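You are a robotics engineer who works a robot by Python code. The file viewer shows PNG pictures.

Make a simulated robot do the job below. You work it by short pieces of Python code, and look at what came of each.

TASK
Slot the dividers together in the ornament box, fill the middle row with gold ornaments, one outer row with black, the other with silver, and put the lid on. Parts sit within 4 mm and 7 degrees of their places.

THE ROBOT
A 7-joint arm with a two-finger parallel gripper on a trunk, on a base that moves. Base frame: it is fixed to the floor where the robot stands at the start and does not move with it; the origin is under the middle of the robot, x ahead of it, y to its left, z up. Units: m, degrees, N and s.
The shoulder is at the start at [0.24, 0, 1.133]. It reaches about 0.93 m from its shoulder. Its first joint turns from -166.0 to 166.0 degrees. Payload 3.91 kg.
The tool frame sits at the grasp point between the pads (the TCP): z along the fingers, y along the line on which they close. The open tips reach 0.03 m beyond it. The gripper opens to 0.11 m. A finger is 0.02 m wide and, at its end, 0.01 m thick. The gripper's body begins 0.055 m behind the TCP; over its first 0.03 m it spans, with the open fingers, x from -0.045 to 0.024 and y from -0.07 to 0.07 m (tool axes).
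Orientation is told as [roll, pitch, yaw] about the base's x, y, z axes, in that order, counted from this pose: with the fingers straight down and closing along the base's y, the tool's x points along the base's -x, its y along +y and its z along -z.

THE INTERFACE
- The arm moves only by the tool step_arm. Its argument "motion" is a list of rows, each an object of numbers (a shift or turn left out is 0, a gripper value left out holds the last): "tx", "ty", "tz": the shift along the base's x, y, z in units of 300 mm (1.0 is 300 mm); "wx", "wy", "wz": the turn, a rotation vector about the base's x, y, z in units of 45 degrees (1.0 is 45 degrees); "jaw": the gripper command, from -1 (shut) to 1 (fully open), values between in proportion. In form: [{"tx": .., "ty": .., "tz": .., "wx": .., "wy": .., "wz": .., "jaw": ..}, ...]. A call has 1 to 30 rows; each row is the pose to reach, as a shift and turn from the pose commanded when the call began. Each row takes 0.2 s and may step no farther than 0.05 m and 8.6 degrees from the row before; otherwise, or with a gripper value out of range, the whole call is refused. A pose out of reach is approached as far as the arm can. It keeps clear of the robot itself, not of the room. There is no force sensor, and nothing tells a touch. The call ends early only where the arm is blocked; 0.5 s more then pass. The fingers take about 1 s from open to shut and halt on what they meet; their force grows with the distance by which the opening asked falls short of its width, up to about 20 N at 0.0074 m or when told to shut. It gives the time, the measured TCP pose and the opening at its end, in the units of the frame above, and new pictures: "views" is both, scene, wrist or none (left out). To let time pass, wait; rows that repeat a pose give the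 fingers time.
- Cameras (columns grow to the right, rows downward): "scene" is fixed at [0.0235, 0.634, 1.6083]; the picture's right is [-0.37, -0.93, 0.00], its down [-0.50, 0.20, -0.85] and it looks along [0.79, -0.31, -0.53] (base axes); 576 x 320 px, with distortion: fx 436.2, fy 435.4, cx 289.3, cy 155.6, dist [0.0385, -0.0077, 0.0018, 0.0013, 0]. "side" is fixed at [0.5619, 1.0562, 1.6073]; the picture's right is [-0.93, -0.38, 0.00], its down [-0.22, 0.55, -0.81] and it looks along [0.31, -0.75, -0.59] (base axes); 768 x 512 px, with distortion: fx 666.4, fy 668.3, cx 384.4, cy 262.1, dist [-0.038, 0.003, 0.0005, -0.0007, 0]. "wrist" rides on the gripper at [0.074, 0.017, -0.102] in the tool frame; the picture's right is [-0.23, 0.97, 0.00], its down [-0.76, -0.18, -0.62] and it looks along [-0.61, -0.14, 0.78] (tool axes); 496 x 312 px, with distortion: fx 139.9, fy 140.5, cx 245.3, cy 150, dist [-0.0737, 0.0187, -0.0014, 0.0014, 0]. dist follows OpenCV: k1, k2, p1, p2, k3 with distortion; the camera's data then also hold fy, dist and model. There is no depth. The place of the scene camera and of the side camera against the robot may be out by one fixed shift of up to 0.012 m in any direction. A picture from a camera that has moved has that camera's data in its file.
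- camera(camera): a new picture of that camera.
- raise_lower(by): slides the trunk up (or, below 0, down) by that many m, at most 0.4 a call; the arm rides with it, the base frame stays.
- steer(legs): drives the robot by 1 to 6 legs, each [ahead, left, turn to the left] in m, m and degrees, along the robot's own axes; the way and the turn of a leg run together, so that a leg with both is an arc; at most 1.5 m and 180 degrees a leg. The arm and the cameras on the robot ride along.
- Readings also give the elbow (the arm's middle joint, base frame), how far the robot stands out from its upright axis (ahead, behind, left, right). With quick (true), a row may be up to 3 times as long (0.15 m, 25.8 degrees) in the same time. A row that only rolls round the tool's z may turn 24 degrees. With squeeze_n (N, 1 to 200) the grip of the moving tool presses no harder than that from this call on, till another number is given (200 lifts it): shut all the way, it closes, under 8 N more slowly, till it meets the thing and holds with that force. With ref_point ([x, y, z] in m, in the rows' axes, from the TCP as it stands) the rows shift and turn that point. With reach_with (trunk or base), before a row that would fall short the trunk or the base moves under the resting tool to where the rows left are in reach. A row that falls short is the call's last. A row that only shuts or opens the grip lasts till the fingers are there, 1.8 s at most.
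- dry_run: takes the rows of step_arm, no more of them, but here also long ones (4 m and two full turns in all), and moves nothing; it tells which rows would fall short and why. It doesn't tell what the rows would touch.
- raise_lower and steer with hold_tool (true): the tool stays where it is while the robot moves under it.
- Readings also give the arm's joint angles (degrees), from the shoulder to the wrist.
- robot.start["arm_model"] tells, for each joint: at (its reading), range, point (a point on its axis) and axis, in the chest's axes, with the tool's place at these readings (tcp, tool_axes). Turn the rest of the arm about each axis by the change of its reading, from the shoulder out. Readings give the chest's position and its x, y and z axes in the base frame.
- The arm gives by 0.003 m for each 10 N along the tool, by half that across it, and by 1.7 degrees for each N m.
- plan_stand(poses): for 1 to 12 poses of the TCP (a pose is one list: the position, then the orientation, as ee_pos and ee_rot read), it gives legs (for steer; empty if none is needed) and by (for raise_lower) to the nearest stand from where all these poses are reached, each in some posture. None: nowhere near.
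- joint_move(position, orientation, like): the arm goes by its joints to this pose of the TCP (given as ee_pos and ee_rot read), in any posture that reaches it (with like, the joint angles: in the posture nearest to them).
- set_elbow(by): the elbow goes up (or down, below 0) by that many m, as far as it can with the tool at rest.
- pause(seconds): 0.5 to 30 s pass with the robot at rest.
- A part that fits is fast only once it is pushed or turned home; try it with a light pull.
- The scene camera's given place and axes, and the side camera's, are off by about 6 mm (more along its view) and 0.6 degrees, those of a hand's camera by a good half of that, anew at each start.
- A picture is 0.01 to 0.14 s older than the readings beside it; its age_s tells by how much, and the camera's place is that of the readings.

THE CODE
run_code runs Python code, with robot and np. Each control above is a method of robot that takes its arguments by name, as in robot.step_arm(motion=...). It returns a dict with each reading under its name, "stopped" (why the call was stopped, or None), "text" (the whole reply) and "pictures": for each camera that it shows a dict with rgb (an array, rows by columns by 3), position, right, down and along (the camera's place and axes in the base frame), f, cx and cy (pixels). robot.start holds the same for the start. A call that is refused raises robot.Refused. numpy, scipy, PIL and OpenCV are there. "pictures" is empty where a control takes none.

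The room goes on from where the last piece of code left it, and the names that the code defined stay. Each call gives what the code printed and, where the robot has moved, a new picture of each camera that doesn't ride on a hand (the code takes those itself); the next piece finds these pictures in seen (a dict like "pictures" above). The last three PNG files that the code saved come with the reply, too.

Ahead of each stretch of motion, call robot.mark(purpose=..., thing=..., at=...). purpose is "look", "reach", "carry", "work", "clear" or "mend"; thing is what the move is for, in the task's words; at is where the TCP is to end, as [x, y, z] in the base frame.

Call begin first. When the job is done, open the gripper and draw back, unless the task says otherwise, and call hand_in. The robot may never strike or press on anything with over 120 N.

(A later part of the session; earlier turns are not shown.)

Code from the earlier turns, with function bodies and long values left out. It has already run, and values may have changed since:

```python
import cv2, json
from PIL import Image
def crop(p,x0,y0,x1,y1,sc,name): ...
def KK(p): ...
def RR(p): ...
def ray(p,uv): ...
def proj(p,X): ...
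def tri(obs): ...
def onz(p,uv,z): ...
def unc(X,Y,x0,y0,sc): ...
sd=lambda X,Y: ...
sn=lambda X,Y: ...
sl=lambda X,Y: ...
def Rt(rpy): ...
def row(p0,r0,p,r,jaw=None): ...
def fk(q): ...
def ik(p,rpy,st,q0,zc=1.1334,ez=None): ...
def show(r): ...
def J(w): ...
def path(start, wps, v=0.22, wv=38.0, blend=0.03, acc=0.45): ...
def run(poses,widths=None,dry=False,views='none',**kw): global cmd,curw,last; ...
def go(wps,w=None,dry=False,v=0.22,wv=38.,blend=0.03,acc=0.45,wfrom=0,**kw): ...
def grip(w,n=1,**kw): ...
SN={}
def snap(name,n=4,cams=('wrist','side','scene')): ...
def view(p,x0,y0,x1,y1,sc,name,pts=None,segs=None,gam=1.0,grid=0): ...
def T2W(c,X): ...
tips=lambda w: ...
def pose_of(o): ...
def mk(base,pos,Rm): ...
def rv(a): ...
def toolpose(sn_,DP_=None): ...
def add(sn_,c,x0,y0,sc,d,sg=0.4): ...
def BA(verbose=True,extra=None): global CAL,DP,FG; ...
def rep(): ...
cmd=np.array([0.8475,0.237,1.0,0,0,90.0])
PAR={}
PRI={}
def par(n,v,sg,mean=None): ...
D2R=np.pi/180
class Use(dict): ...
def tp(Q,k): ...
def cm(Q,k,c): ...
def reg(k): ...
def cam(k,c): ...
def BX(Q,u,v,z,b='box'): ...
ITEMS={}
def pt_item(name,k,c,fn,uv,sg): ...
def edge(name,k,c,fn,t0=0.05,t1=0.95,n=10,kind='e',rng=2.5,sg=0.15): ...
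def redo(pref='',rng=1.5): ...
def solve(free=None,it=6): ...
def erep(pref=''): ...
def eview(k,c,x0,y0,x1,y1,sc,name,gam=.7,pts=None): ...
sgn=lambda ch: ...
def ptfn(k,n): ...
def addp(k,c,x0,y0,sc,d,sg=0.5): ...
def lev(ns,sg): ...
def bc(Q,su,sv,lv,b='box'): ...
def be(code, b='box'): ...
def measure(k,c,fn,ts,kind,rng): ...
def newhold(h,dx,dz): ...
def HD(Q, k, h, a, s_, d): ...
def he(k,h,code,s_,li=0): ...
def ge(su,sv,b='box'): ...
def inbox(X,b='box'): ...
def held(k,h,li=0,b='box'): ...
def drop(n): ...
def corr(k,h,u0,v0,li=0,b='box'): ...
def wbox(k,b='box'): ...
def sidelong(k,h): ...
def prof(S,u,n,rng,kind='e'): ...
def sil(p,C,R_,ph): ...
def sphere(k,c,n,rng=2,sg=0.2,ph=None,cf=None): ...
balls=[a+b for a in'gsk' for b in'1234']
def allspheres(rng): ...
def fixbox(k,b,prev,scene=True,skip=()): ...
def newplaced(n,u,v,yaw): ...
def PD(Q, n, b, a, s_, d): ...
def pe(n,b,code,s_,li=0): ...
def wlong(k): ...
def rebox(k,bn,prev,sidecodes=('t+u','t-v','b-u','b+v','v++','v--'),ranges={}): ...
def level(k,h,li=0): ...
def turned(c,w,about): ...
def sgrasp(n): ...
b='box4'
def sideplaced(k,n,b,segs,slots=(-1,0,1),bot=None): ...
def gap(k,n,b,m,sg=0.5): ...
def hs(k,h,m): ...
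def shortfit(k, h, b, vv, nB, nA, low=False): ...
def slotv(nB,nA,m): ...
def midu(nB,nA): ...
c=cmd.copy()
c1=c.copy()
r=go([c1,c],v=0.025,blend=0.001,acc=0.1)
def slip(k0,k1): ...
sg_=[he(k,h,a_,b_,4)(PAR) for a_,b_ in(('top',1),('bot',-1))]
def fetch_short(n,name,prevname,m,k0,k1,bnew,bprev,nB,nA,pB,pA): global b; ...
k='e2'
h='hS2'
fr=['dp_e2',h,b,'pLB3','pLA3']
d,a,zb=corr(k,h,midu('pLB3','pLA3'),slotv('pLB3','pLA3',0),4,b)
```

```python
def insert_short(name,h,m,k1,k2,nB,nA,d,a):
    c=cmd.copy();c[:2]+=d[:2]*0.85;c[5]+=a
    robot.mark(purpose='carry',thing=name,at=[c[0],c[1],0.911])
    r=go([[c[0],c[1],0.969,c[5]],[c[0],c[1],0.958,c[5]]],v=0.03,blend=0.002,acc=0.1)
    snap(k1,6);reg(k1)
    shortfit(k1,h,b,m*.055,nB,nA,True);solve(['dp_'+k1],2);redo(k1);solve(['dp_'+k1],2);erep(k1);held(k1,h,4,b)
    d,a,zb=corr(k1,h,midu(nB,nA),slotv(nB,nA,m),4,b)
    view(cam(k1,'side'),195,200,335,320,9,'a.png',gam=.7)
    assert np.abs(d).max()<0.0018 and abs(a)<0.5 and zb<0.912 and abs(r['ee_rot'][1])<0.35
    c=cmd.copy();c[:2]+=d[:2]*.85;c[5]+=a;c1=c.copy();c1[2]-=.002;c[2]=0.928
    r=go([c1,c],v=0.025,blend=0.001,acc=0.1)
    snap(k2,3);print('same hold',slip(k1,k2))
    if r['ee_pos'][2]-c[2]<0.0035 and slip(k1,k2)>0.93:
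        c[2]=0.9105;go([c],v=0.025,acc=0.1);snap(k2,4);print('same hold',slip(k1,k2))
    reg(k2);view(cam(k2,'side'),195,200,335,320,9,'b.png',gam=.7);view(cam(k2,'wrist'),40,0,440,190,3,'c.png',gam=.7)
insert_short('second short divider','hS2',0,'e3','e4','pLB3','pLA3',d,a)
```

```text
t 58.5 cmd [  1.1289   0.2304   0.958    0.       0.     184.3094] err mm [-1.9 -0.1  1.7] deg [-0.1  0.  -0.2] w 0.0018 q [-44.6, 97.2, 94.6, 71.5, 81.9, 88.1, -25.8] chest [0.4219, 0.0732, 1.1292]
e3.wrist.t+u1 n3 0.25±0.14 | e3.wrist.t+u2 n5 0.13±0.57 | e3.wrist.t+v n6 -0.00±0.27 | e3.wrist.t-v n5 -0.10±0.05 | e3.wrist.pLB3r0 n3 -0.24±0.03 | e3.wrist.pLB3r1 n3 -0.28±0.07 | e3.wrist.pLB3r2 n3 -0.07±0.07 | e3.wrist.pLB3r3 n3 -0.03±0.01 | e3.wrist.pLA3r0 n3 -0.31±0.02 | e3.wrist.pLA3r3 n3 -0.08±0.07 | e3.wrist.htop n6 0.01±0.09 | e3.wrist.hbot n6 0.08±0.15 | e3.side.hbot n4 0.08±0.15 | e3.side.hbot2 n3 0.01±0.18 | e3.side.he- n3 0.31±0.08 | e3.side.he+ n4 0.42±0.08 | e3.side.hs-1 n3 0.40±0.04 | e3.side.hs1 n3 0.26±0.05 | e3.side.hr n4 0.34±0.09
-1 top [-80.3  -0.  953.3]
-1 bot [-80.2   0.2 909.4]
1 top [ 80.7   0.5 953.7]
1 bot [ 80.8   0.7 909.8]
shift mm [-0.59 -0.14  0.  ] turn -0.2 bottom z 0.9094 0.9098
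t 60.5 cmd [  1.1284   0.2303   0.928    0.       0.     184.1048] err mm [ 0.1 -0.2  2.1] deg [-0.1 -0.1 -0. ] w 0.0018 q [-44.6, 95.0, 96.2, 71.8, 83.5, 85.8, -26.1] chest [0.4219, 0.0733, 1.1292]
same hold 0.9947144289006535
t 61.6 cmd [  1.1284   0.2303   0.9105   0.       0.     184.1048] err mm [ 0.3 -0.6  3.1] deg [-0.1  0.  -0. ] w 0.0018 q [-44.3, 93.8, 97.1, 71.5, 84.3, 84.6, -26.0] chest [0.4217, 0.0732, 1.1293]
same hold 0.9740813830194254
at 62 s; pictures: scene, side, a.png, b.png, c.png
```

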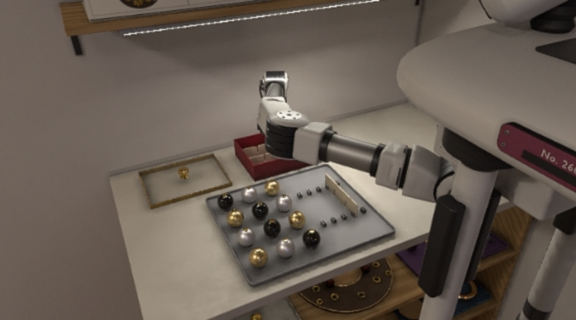

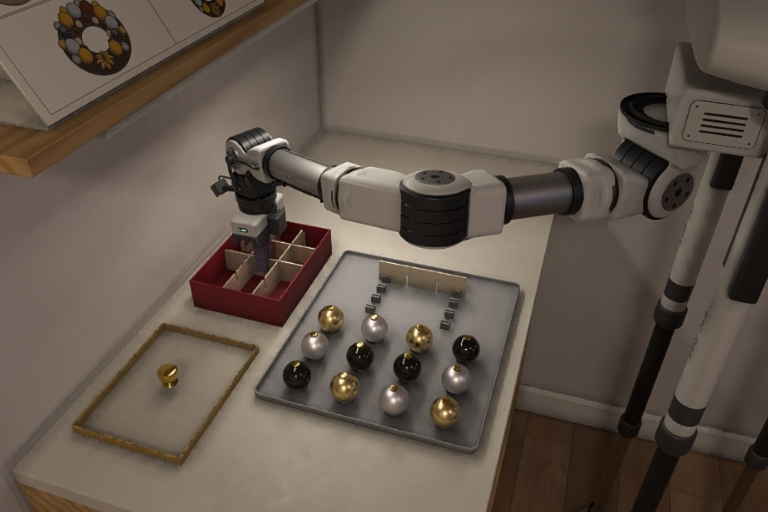

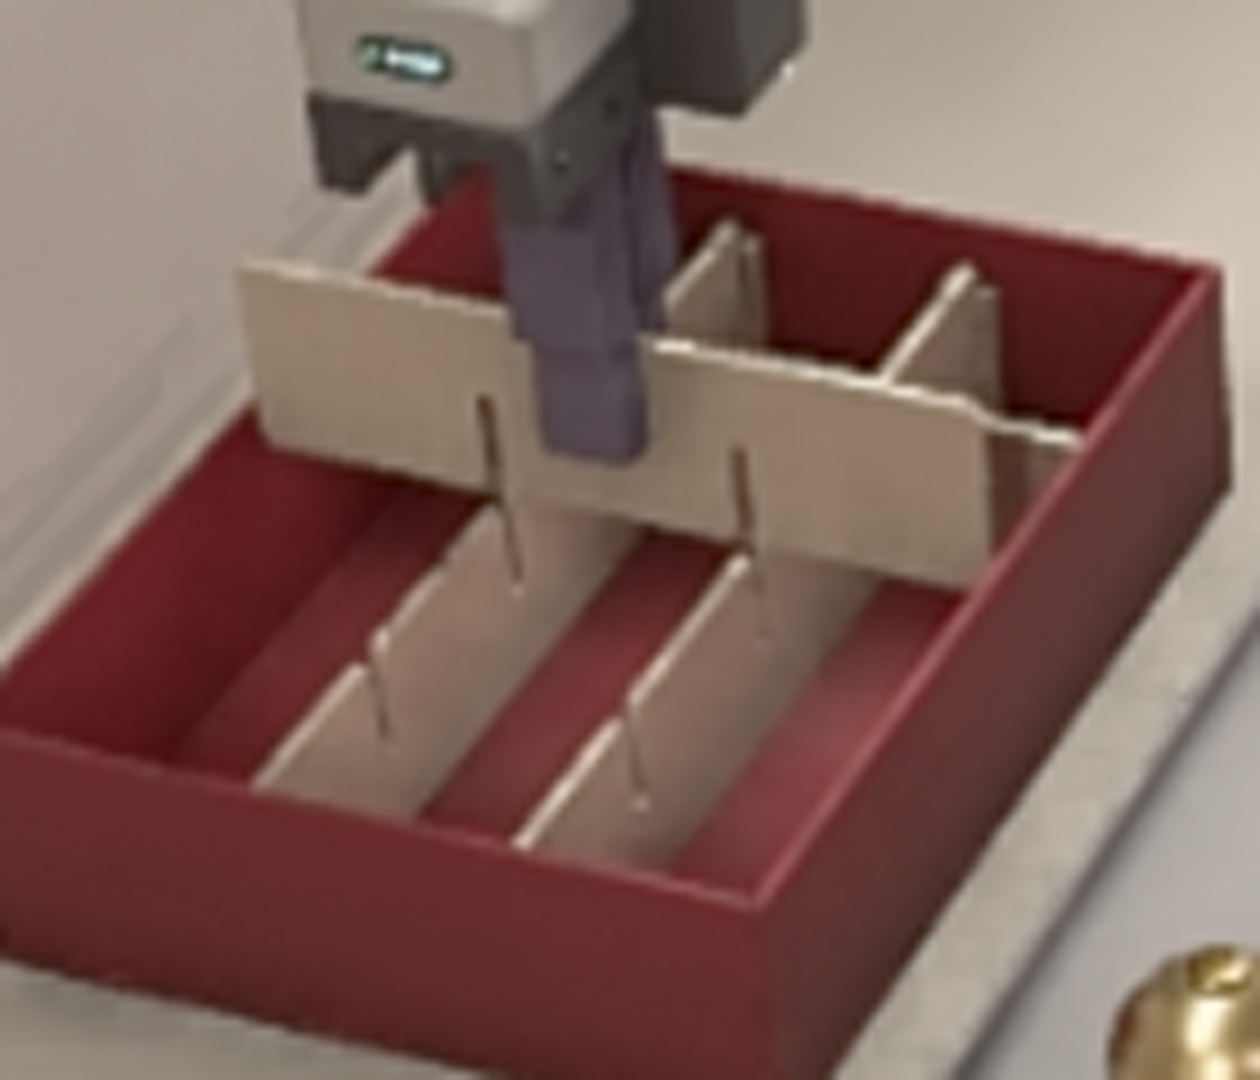

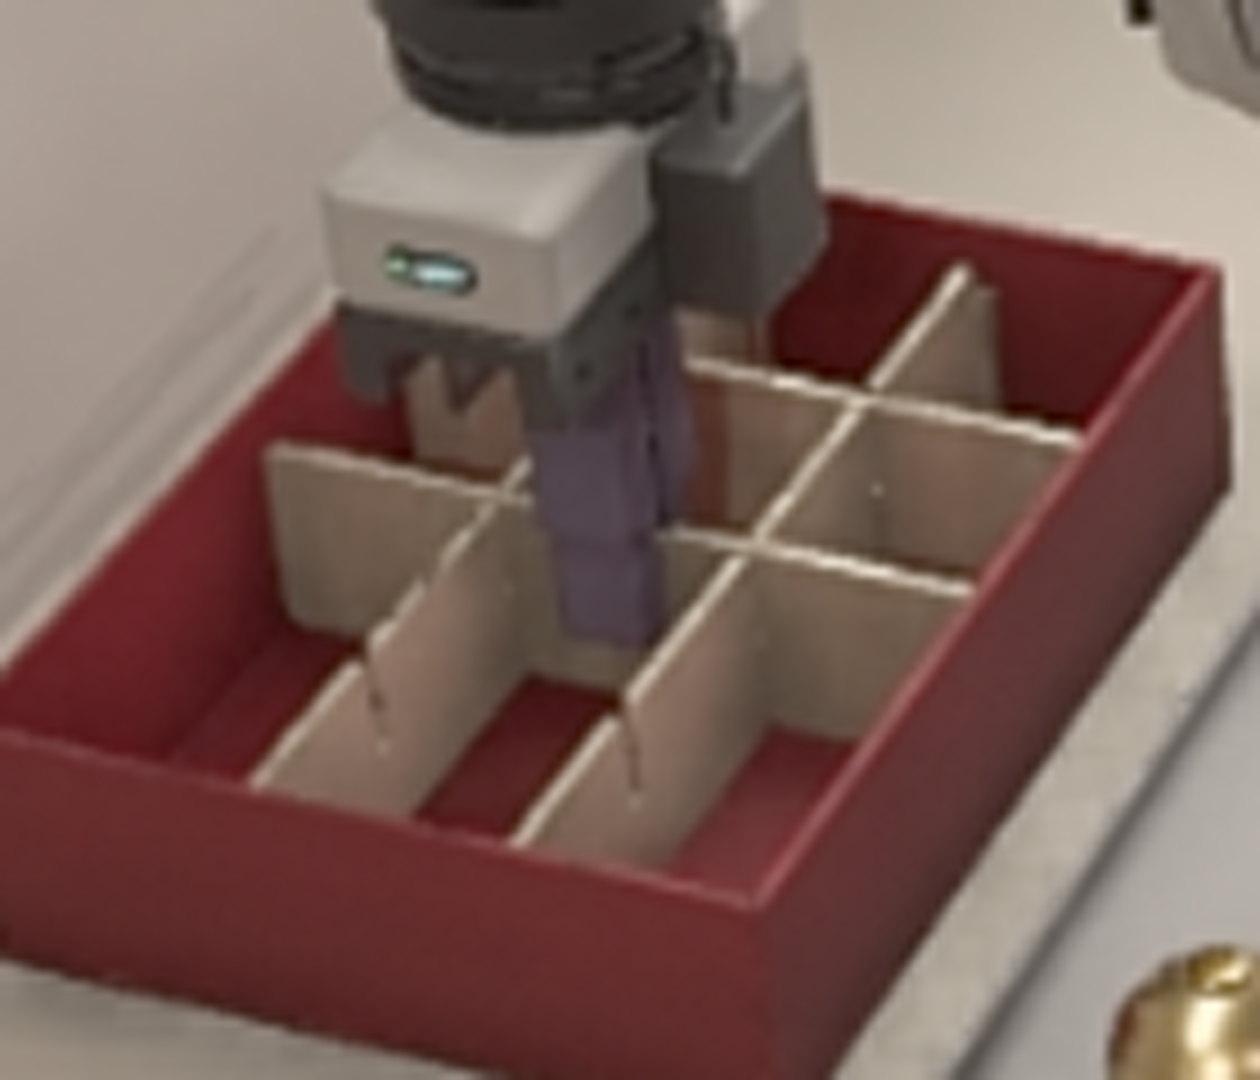

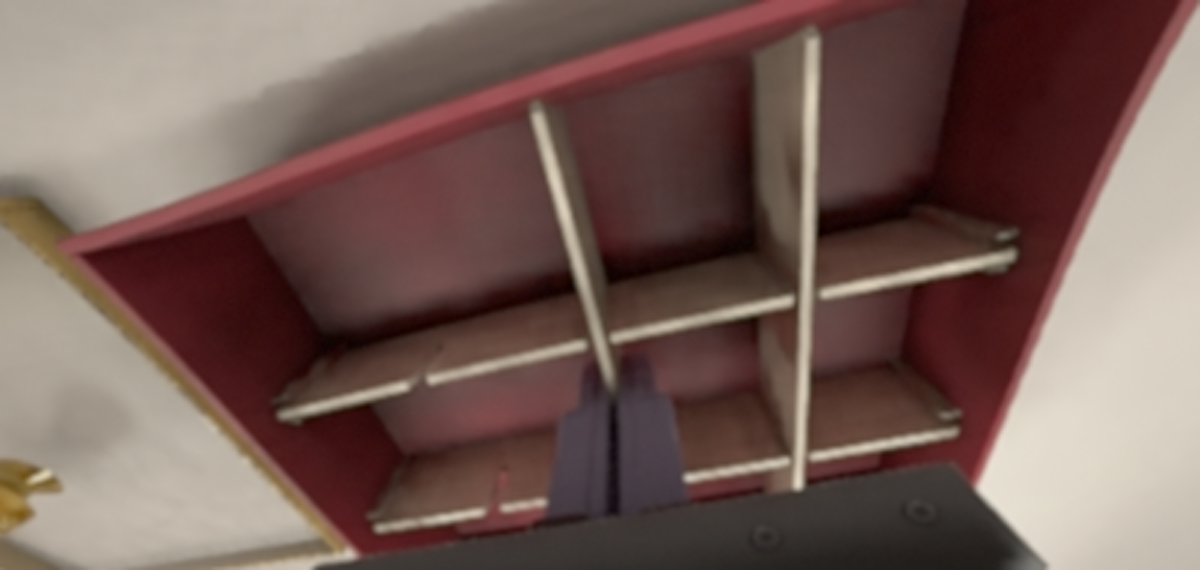

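```python
for n in list(ITEMS):
    if n[:2] in('e3',):drop(n)
fetch_short('S3','third short divider','second short divider',1,'f1','f2','box6','box5','pLB4','pLA4','pLB3','pLA3')
k='f2';h='hS3';PRI['dp_f2'][1][:3]=0.0012
shortfit(k,h,b,0.055,'pLB4','pLA4')
edge('t+u1',k,'wrist',be('t+u',b),.45,.65,4,kind='g')
fr=['dp_f2',h,b,'pLB4','pLA4'];solve(fr,2);redo('f2');solve(fr,2);erep('f2');print(PAR[h],PAR['pLB4'],PAR['pLA4']);held(k,h,4,b)
d,a,zb=corr(k,h,midu('pLB4','pLA4'),slotv('pLB4','pLA4',1),4,b)
eview(k,'wrist',130,0,400,190,5,'a.png');eview(k,'side',190,205,320,325,9,'b.png')
```

```text
t 62.4 cmd [  1.1284   0.2303   0.9105   0.       0.     184.1048] err mm [ 0.8 -0.8  2.2] deg [-0.1  0.  -0. ] w 0.0157 q [-44.3, 93.7, 97.2, 71.5, 84.3, 84.5, -26.1] chest [0.4218, 0.0732, 1.1292]
t 65.5 cmd [  0.8534   0.1526   0.9115   0.       0.     184.5808] err mm [-0.4 -1.4  2.8] deg [-0.1 -0.1 -0.5] w 0.0157 q [-74.2, 97.9, 95.3, 135.2, 88.2, 80.8, -59.9] chest [0.4218, 0.0732, 1.1292]
t 66.2 cmd [  0.8534   0.1526   0.9115   0.       0.     184.5808] err mm [-0.4 -1.6  2.5] deg [-0.3 -0.2 -0.2] w 0.002 q [-74.2, 97.9, 95.4, 135.2, 88.2, 80.8, -60.2] chest [0.4218, 0.0732, 1.1292]
box6 [1.128  0.2306] 3.99 moved mm [-0.01  0.04] -0.02
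[0.0276 0.0003 0.9075 0.0026 0.     1.5725] [-0.0277  0.0003  0.9075  0.0017  0.      1.5731]
t 69.0 cmd [  1.1237   0.2864   0.973    0.       0.     184.3287] err mm [-1.4 -2.2  1.7] deg [-0.3 -0.1 -0. ] w 0.002 q [-47.7, 97.9, 93.8, 67.7, 81.3, 89.6, -19.4] chest [0.4219, 0.0732, 1.1292]
f2.wrist.t+u1 n4 0.10±0.70 | f2.wrist.t+u2 n5 -0.01±0.25 | f2.wrist.t+v n6 0.03±0.14 | f2.wrist.t-v n5 -0.01±0.11 | f2.wrist.pLB4r0 n3 0.08±0.05 | f2.wrist.pLB4r1 n3 -0.10±0.01 | f2.wrist.pLB4r2 n3 -0.06±0.06 | f2.wrist.pLB4r3 n3 -0.14±0.04 | f2.wrist.pLA4r0 n3 -0.05±0.10 | f2.wrist.pLA4r1 n3 -0.18±0.08 | f2.wrist.htop n6 -0.00±0.06 | f2.wrist.hbot n6 0.03±0.12 | f2.side.hbot n4 -0.00±0.06 | f2.side.hbot2 n3 -0.06±0.08 | f2.side.he- n3 -0.05±0.10 | f2.side.he+ n4 0.05±0.11 | f2.side.hs-1 n3 0.04±0.10 | f2.side.hs1 n3 0.01±0.09 | f2.side.hr n4 0.21±0.06
[ 0.0006 -0.      0.0055 -0.0011  0.0035  0.0019] [ 0.028  -0.0003  0.9073  0.0046  0.0002  1.5707] [-0.0274 -0.0001  0.9073  0.0023 -0.0001  1.5738]
-1 top [-80.5  52.9 967.2]
-1 bot [-80.4  53.  923.3]
1 top [ 80.6  53.8 967.4]
1 bot [ 80.6  53.9 923.5]
shift mm [-0.06  1.6   0.  ] turn -0.3 bottom z 0.9233 0.9235
at 69 s; pictures: scene, side, a.png, b.png
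```

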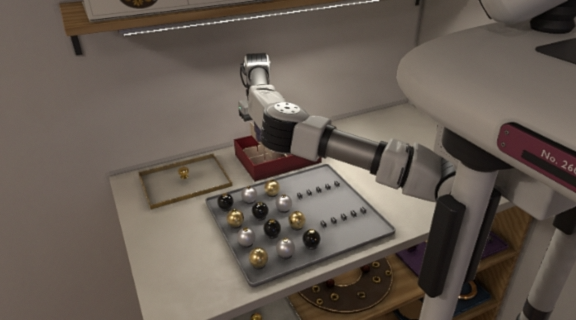

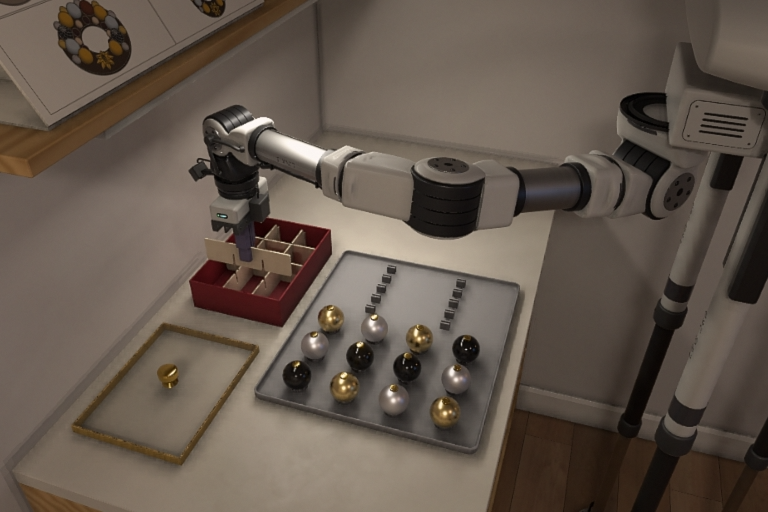

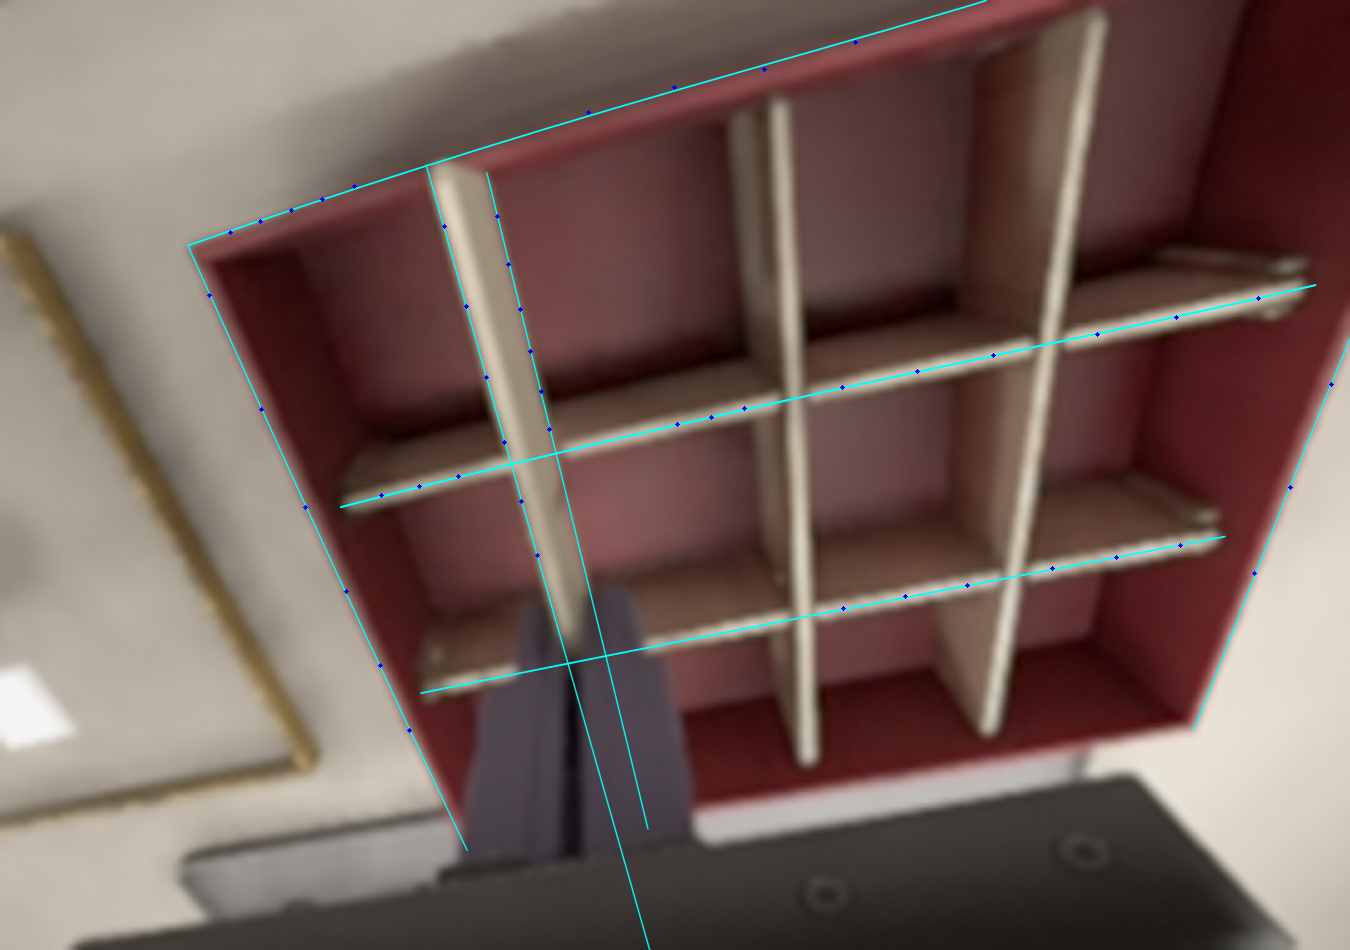

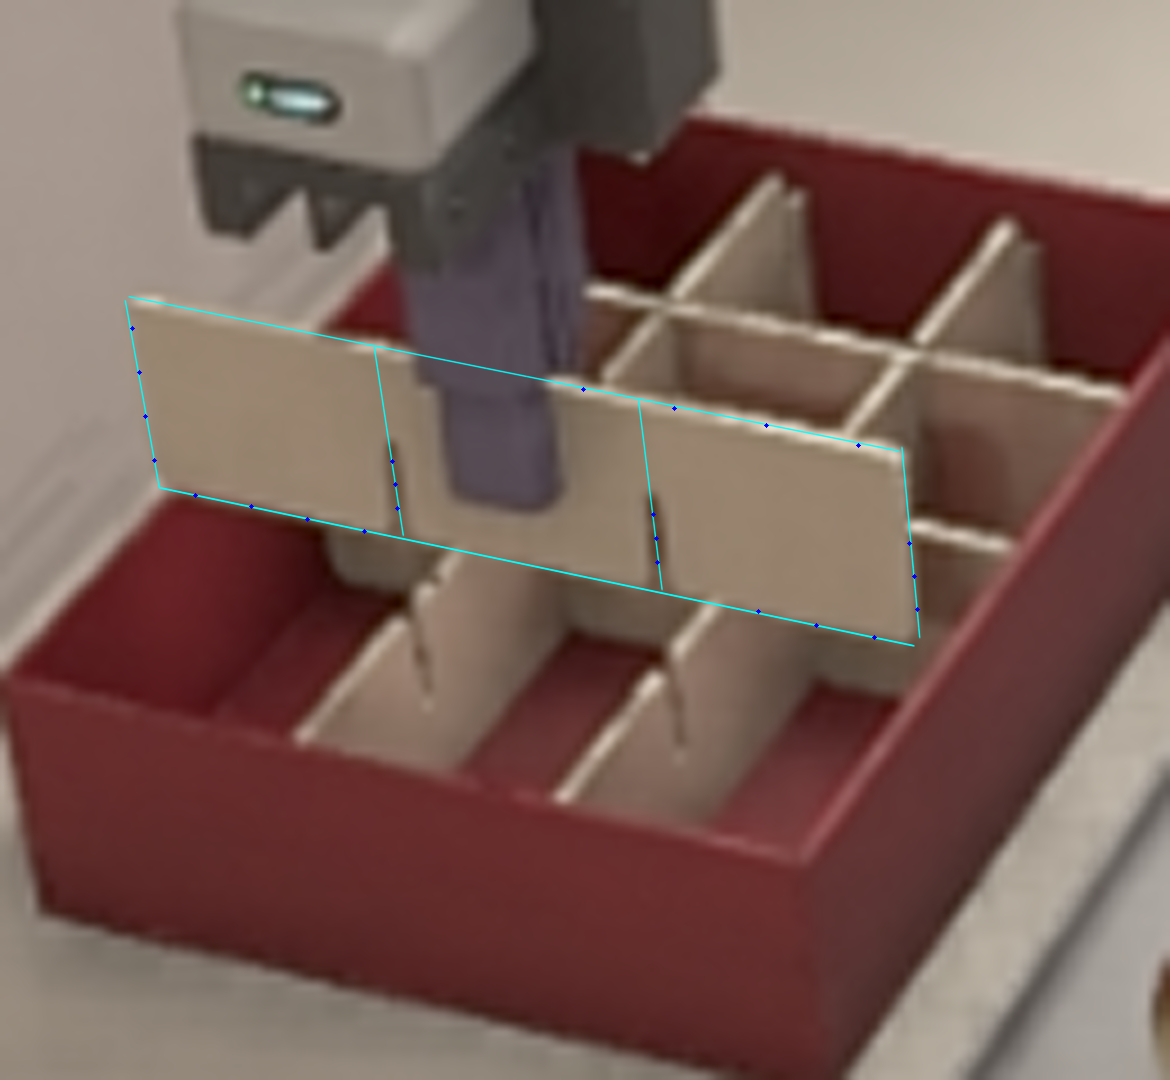

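```python
def crossline(m,nB,nA,b):
    def f(Q):
        A=PD(Q,nA,b,m*Q['Ld'][3],0,0);B=PD(Q,nB,b,m*Q['Ld'][3],0,0);return A+(A-B)*.95,B+(B-A)*.95
    return f
for m in(-1,0):
    edge('x%da'%m,k,'wrist',crossline(m,'pLB4','pLA4',b),.38,.62,4,kind='r',sg=.4);edge('x%db'%m,k,'wrist',crossline(m,'pLB4','pLA4',b),.72,.85,3,kind='r',sg=.4)
solve(fr,3);erep('f2.wrist.x');print(PAR['pLB4'],PAR['pLA4'])
d,a,zb=corr(k,h,midu('pLB4','pLA4'),slotv('pLB4','pLA4',1),4,b)
insert_short('third short divider','hS3',1,'f3','f4','pLB4','pLA4',d,a)
```

```text
f2.wrist.x-1a n4 0.20±0.07 | f2.wrist.x-1b n3 0.35±0.12 | f2.wrist.x0a n4 -0.21±0.14 | f2.wrist.x0b n3 -0.34±0.04
[ 0.028  -0.0002  0.9072  0.0054  0.0001  1.5707] [-0.0274 -0.0002  0.9073  0.0013 -0.      1.5735]
shift mm [-0.03  1.57  0.  ] turn -0.29 bottom z 0.9233 0.9235
t 70.3 cmd [  1.1237   0.2877   0.958    0.       0.     184.04  ] err mm [-0.6 -0.9  1.1] deg [-0.3  0.1 -0.1] w 0.002 q [-47.9, 96.8, 94.6, 67.8, 82.1, 88.5, -18.7] chest [0.4219, 0.0732, 1.1292]
f3.wrist.t+u1 n2 0.50±0.13 | f3.wrist.t+u2 n5 -0.11±0.17 | f3.wrist.t+v n6 0.10±0.20 | f3.wrist.t-v n5 -0.08±0.06 | f3.wrist.pLB4r0 n3 -0.32±0.07 | f3.wrist.pLB4r1 n3 -0.27±0.07 | f3.wrist.pLB4r2 n3 -0.16±0.10 | f3.wrist.pLB4r3 n3 -0.12±0.05 | f3.wrist.pLA4r0 n3 -0.25±0.03 | f3.wrist.pLA4r1 n3 -0.33±0.01 | f3.wrist.htop n6 0.02±0.08 | f3.wrist.hbot n6 0.06±0.11 | f3.side.hbot n4 0.00±0.12 | f3.side.hbot2 n3 -0.07±0.03 | f3.side.he- n3 0.00±0.19 | f3.side.he+ n4 -0.01±0.11 | f3.side.hs-1 n3 0.08±0.04 | f3.side.hs1 n3 -0.02±0.07 | f3.side.hr n4 0.08±0.09
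-1 top [-80.6  56.4 952.7]
-1 bot [-80.5  56.5 908.7]
1 top [ 80.4  56.  953. ]
1 bot [ 80.5  56.1 909.1]
shift mm [ 0.22 -1.27  0.  ] turn 0.14 bottom z 0.9087 0.9091
t 72.1 cmd [  1.1239   0.2866   0.928    0.       0.     184.181 ] err mm [ 0.9 -0.8  1.8] deg [-0.3  0.1 -0.3] w 0.002 q [-47.8, 94.7, 96.1, 68.0, 83.5, 86.2, -19.0] chest [0.4219, 0.0732, 1.1292]
same hold 0.9856785846783167
t 73.3 cmd [  1.1239   0.2866   0.9105   0.       0.     184.181 ] err mm [-0.8 -1.1  2.7] deg [-0.3  0.  -0.2] w 0.002 q [-47.7, 93.5, 97.0, 68.0, 84.3, 85.0, -19.0] chest [0.4217, 0.0732, 1.1293]
same hold 0.9566939241018764
at 73 s; pictures: scene, side, a.png, b.png, c.png
```

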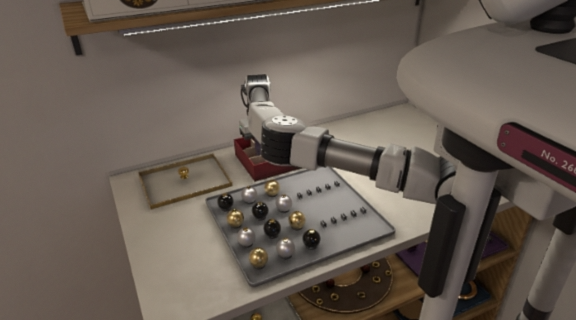

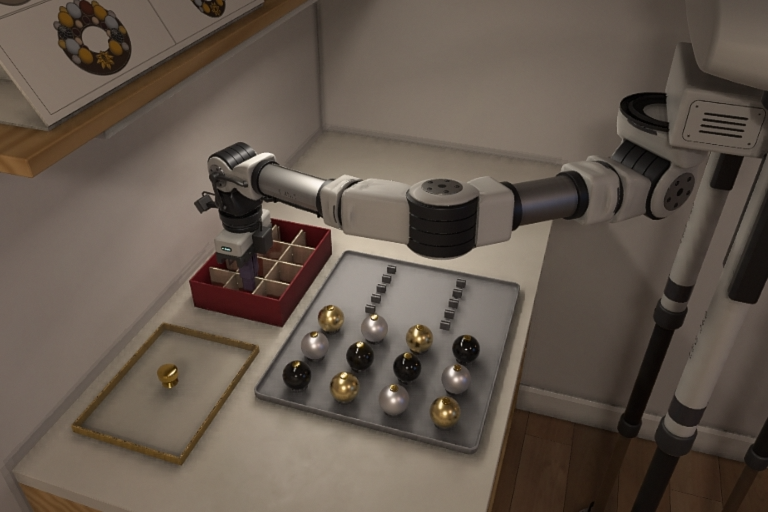

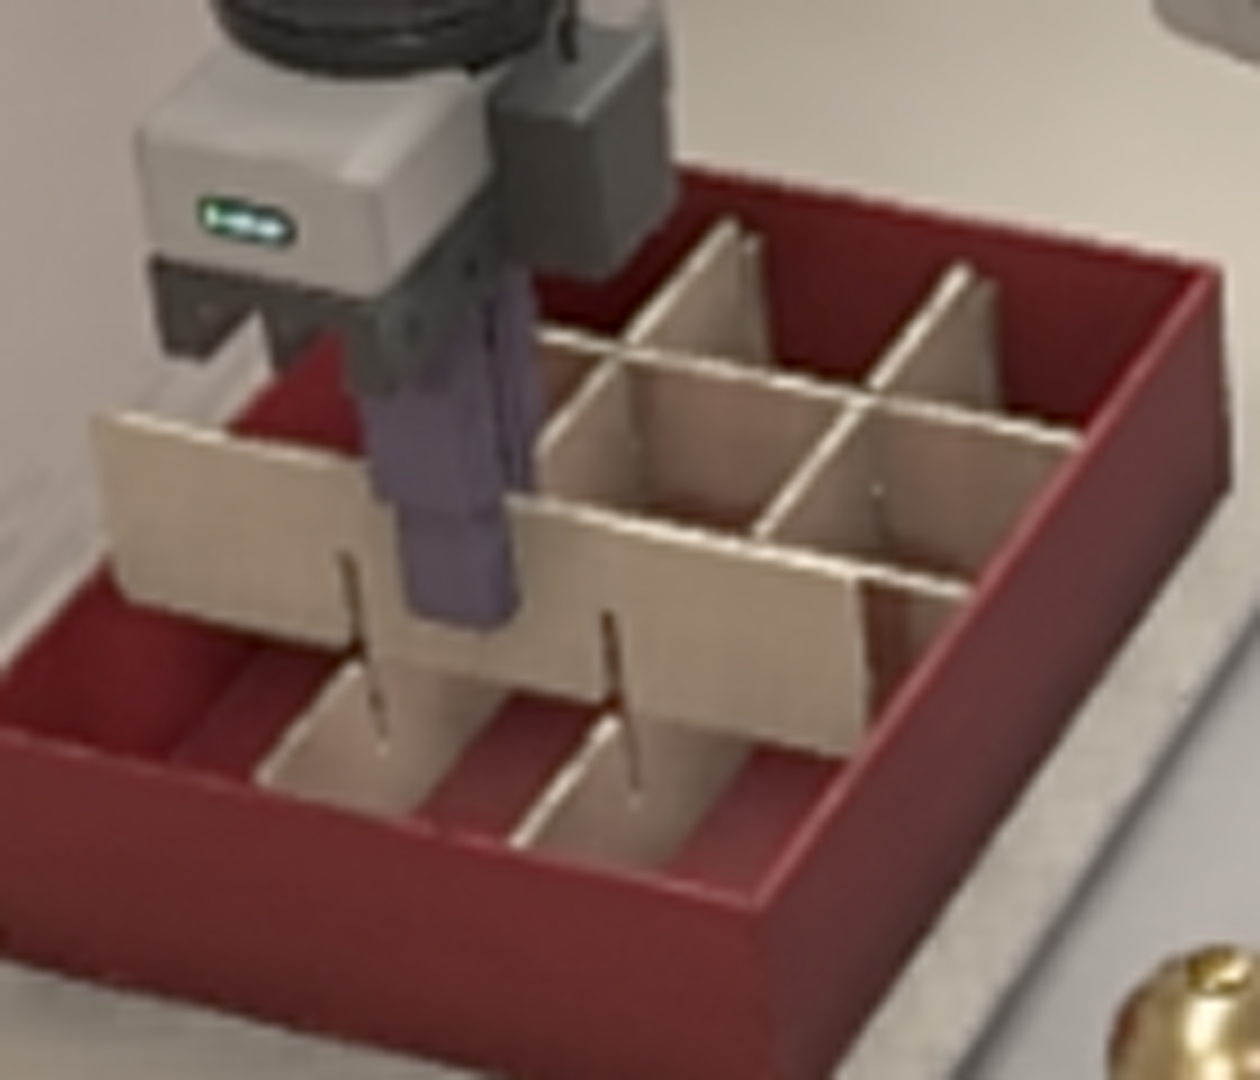

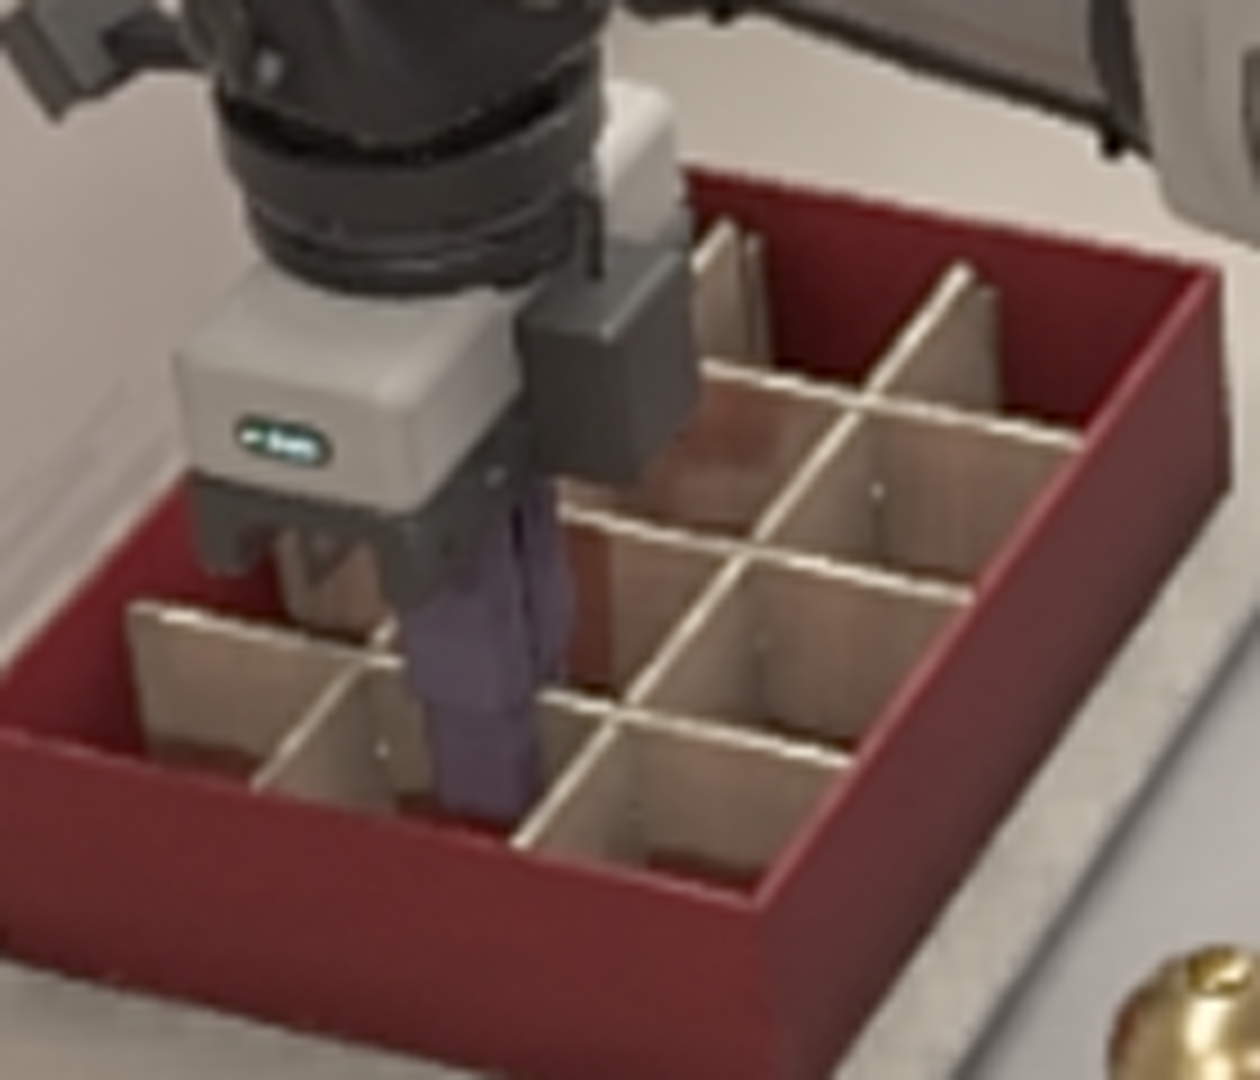

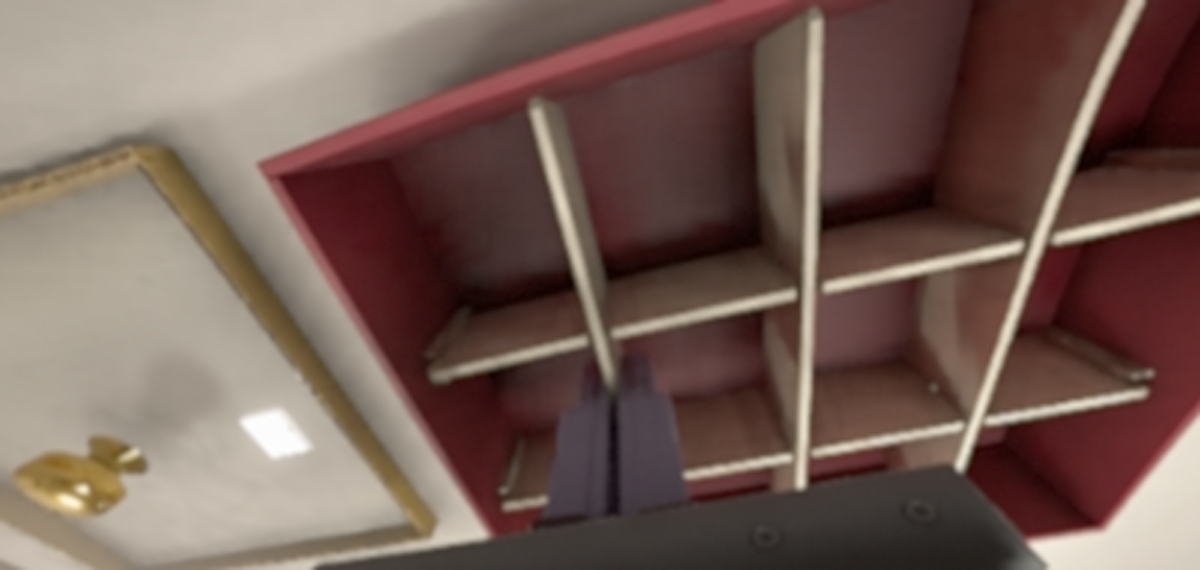

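```python
def capsegs(C,r,h0,h1):
    ph=np.linspace(0,2*np.pi,25);o=[]
    for hh in(h1,):
        P=C+np.c_[r*np.cos(ph),r*np.sin(ph),np.full(25,hh)];o+=list(zip(P[:-1],P[1:]))
    return o
def tile(items,name,sc_=300,cols=4):
    ims=[]
    for k,c,C,segs in items:
        p=cam(k,c);u=proj(p,C+[0,0,0.012]);rr=int(np.ceil(np.abs(proj(p,sil(p,C,0.0213,np.linspace(0,6.28,12)))-proj(p,C)).max()*1.15))
        x0,y0=max(int(u[0])-rr,0),max(int(u[1])-rr,0);sc=max(int(sc_/(2*rr)),1)
        view(p,x0,y0,x0+2*rr,y0+2*rr,sc,'t.png',segs=segs,gam=.75);ims.append(cv2.resize(np.array(Image.open('t.png')),(sc_,sc_)))
    while len(ims)%cols:ims.append(np.zeros_like(ims[0]))
    Image.fromarray(np.vstack([np.hstack(ims[i:i+cols]) for i in range(0,len(ims),cols)])).save(name)
L=[('c1','wrist','s3'),('c1','wrist','k3'),('c1','wrist','k4'),('c1','wrist','s4'),('d1','wrist','s2'),('d1','wrist','k2'),('d1','wrist','s1'),('c5','wrist','g1'),('b1','wrist','s2'),('b1','wrist','k2'),('f4','side','s3'),('f4','side','k2')]
tile([(k,c,PAR['p_'+n],None) for k,c,n in L],'a.png',360)
tile([(k,c,PAR['p_'+n],capsegs(PAR['p_'+n],0.0053,0.02,0.0265)) for k,c,n in L],'b.png',360)
import os;os.remove('t.png')
print({n:PAR['p_'+n] for n in balls})
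```

```text
{'g1': array([0.9564, 0.3109, 0.8854]), 'g2': array([0.8706, 0.4414, 0.885 ]), 'g3': array([0.805 , 0.2995, 0.8842]), 'g4': array([0.7193, 0.4297, 0.8853]), 's1': array([0.9509, 0.379 , 0.8852]), 's2': array([0.8807, 0.3051, 0.8853]), 's3': array([0.7949, 0.4357, 0.8858]), 's4': array([0.7243, 0.3623, 0.885 ]), 'k1': array([0.9466, 0.4466, 0.8848]), 'k2': array([0.8758, 0.3728, 0.8846]), 'k3': array([0.8001, 0.3674, 0.8844]), 'k4': array([0.729 , 0.294 , 0.8847])}
at 73 s; pictures: a.png, b.png
```

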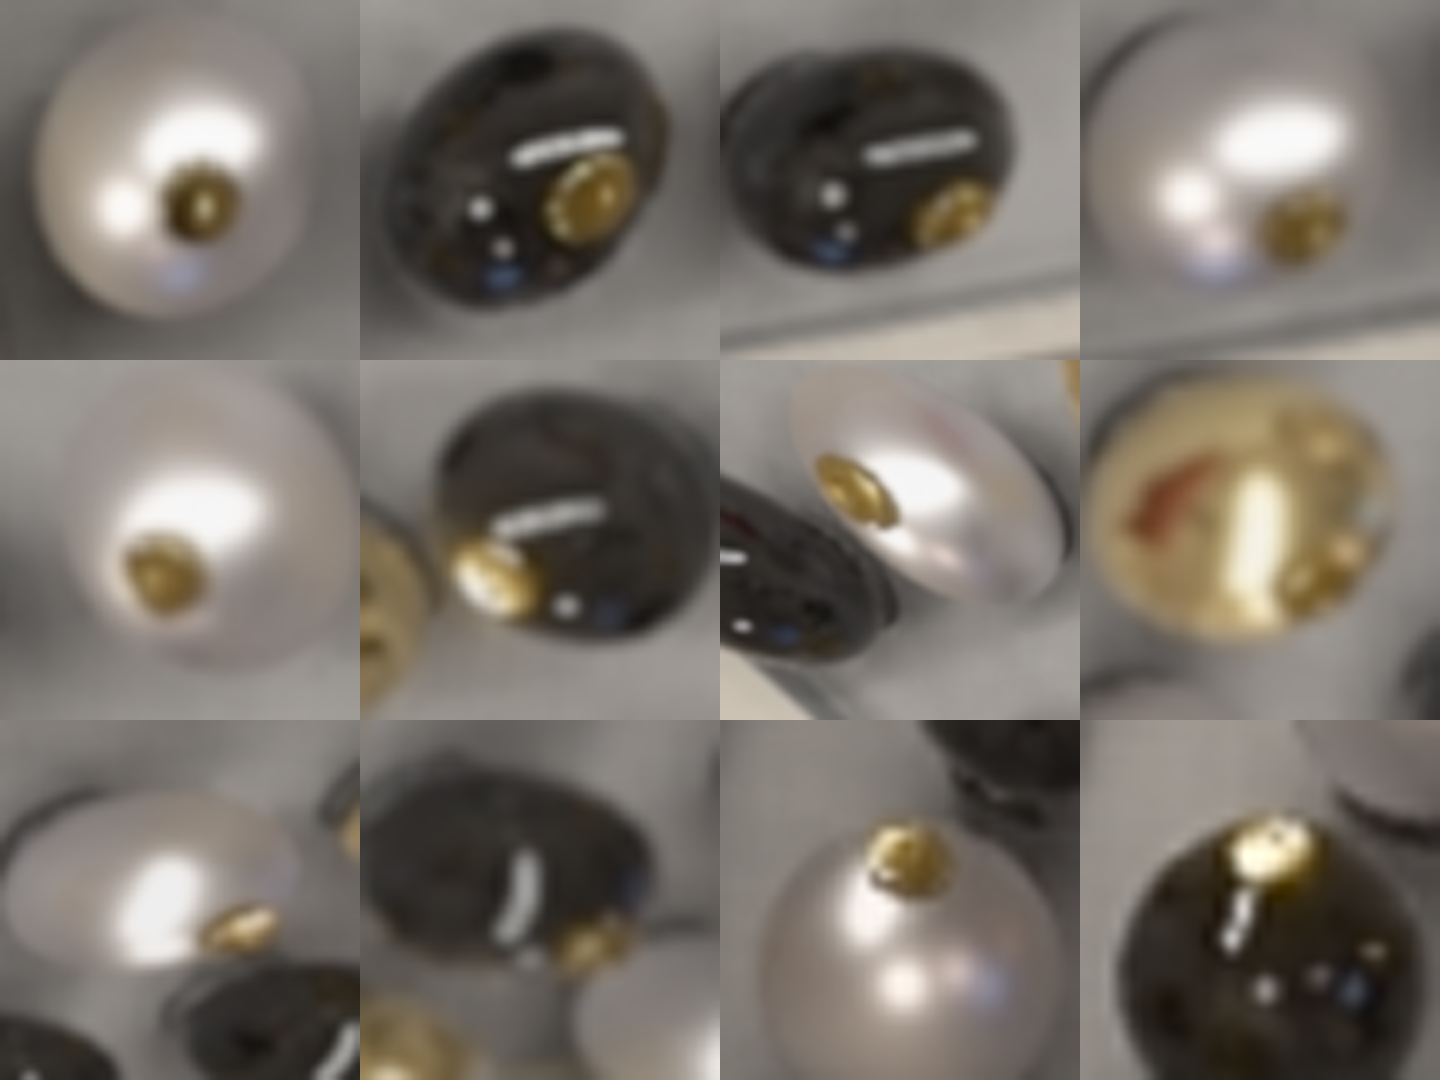

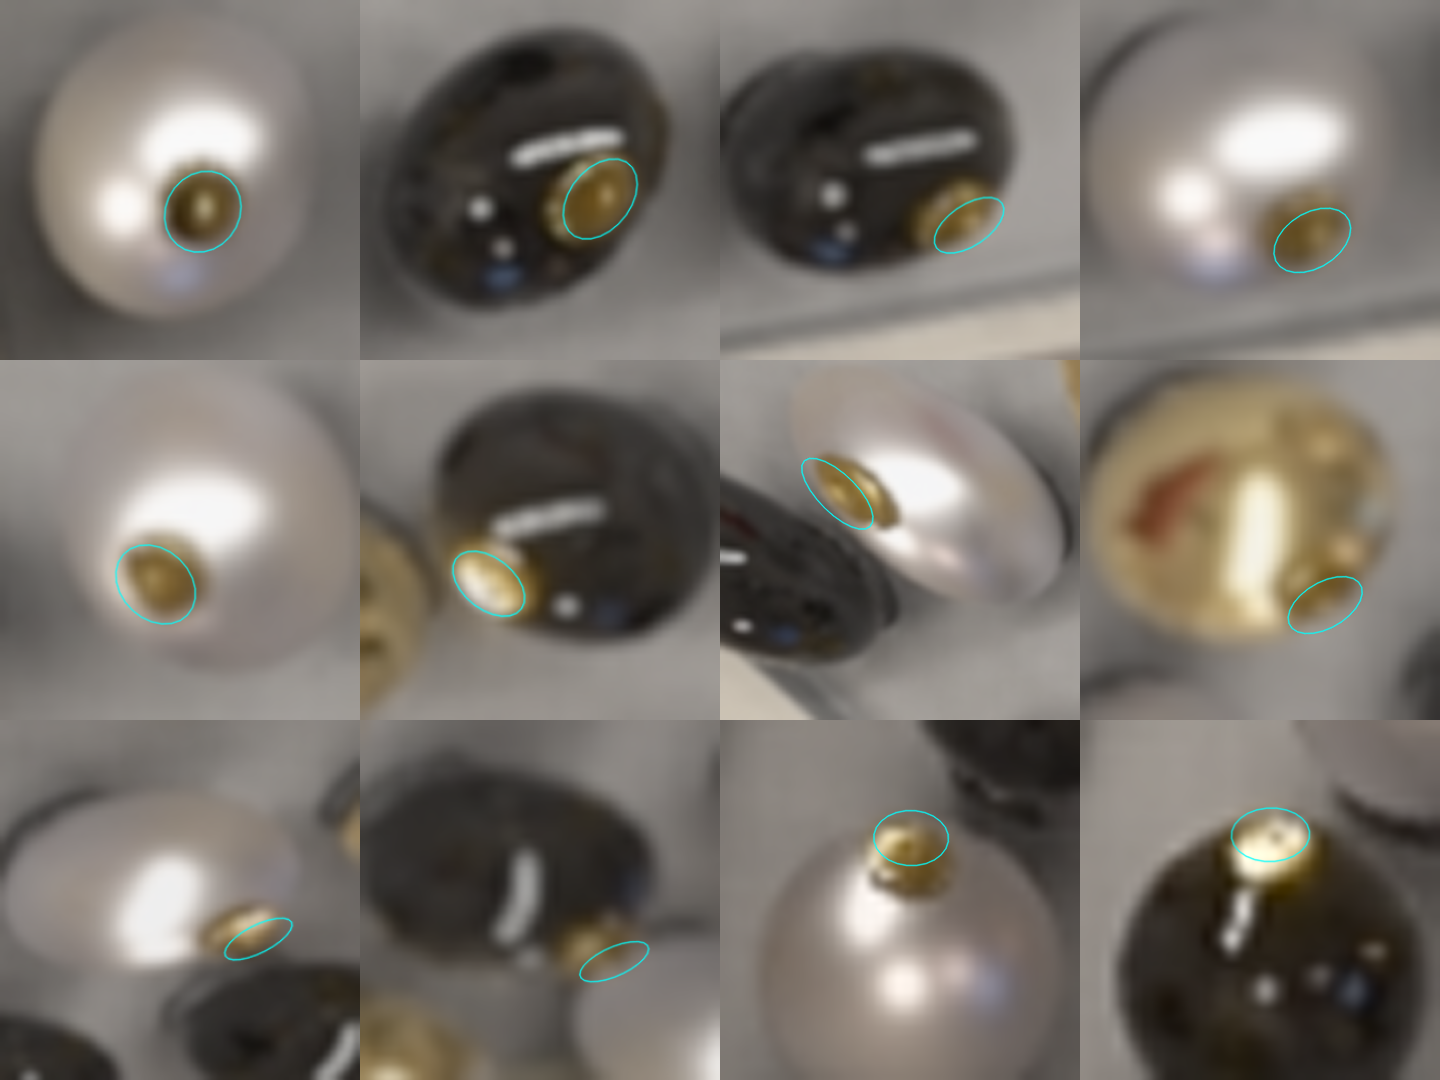

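```python
for kk,uvs in(('b1',[unc(330,0,0,0,3),unc(625,520,0,0,3),unc(365,0,0,0,3)]),('d2',[unc(150,62,60,0,4),unc(10,118,60,0,4),unc(10,85,60,0,4)])):
    print([ (inbox(X,'box6')*1000).round(0) for X in onz(cam(kk,'wrist'),uvs,0.859)])
BZ=0.9122
OFF=np.array([0.0003,0.0006])
def bpos(n): return PAR['p_'+n][:2]+OFF
c=cmd.copy();g=bpos('g1')
wp=[[c[0],c[1],0.98,c[5]],[g[0],g[1],0.98,94],[g[0],g[1],BZ,94]]
ps=path(cmd,wp,blend=0.015,acc=0.35);ws=[0.016 if p[2]<0.955 and i<6 else 0.054 for i,p in enumerate(ps)]
t=run(ps,ws,dry=True);assert t.startswith('every'),t
robot.mark(purpose='clear',thing='third short divider',at=[c[0],c[1],0.98]);grip(0.016)
robot.mark(purpose='reach',thing='gold ornament',at=[g[0],g[1],BZ]);run(ps,ws)
snap('g0',5);k='g0';reg(k)
rebox(k,'box7','box6');b='box7'
sphere(k,'wrist','g1',3,sg=.3,ph=np.arange(0,360,20));solve(['dp_g0'],3)
t,Rm=tp(PAR,k);print('ball in tool',Rm.T@(PAR['p_g1']-t),PAR['dp_g0'])
view(cam(k,'wrist'),120,0,380,190,5,'a.png',gam=.7,pts=list(sil(cam(k,'wrist'),PAR['p_g1'],.0213,np.linspace(0,6.28,13))));view(cam(k,'side'),175,200,385,360,7,'b.png',gam=.7)
```

```text
[array([ 150., -148.,  859.]), array([152., 145., 859.]), array([ 137., -145.,  859.])]
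[array([140.,  96., 859.]), array([139., 149., 859.]), array([144., 141., 859.])]
t 74.1 cmd [  1.1239   0.2866   0.9105   0.       0.     184.181 ] err mm [-1.4 -0.6  1.3] deg [-0.3  0.  -0.3] w 0.0159 q [-47.7, 93.4, 97.1, 68.1, 84.4, 84.9, -19.0] chest [0.4218, 0.0732, 1.1292]
t 78.1 cmd [ 0.9567  0.3115  0.9122  0.      0.     94.    ] err mm [-0.2 -0.  -0.3] deg [-0.1 -0.1 -0.1] w 0.0539 q [-75.7, 91.5, 93.5, 105.5, 89.6, 86.2, 61.0] chest [0.423, 0.0741, 1.133]
box7 [1.1281 0.2303] 3.96 moved mm [ 0.13 -0.36] -0.02
ball in tool [0.0004 0.0003 0.0274] [ 0.     -0.0002  0.0007 -0.      0.      0.    ]
at 78 s; pictures: scene, side, a.png, b.png
```

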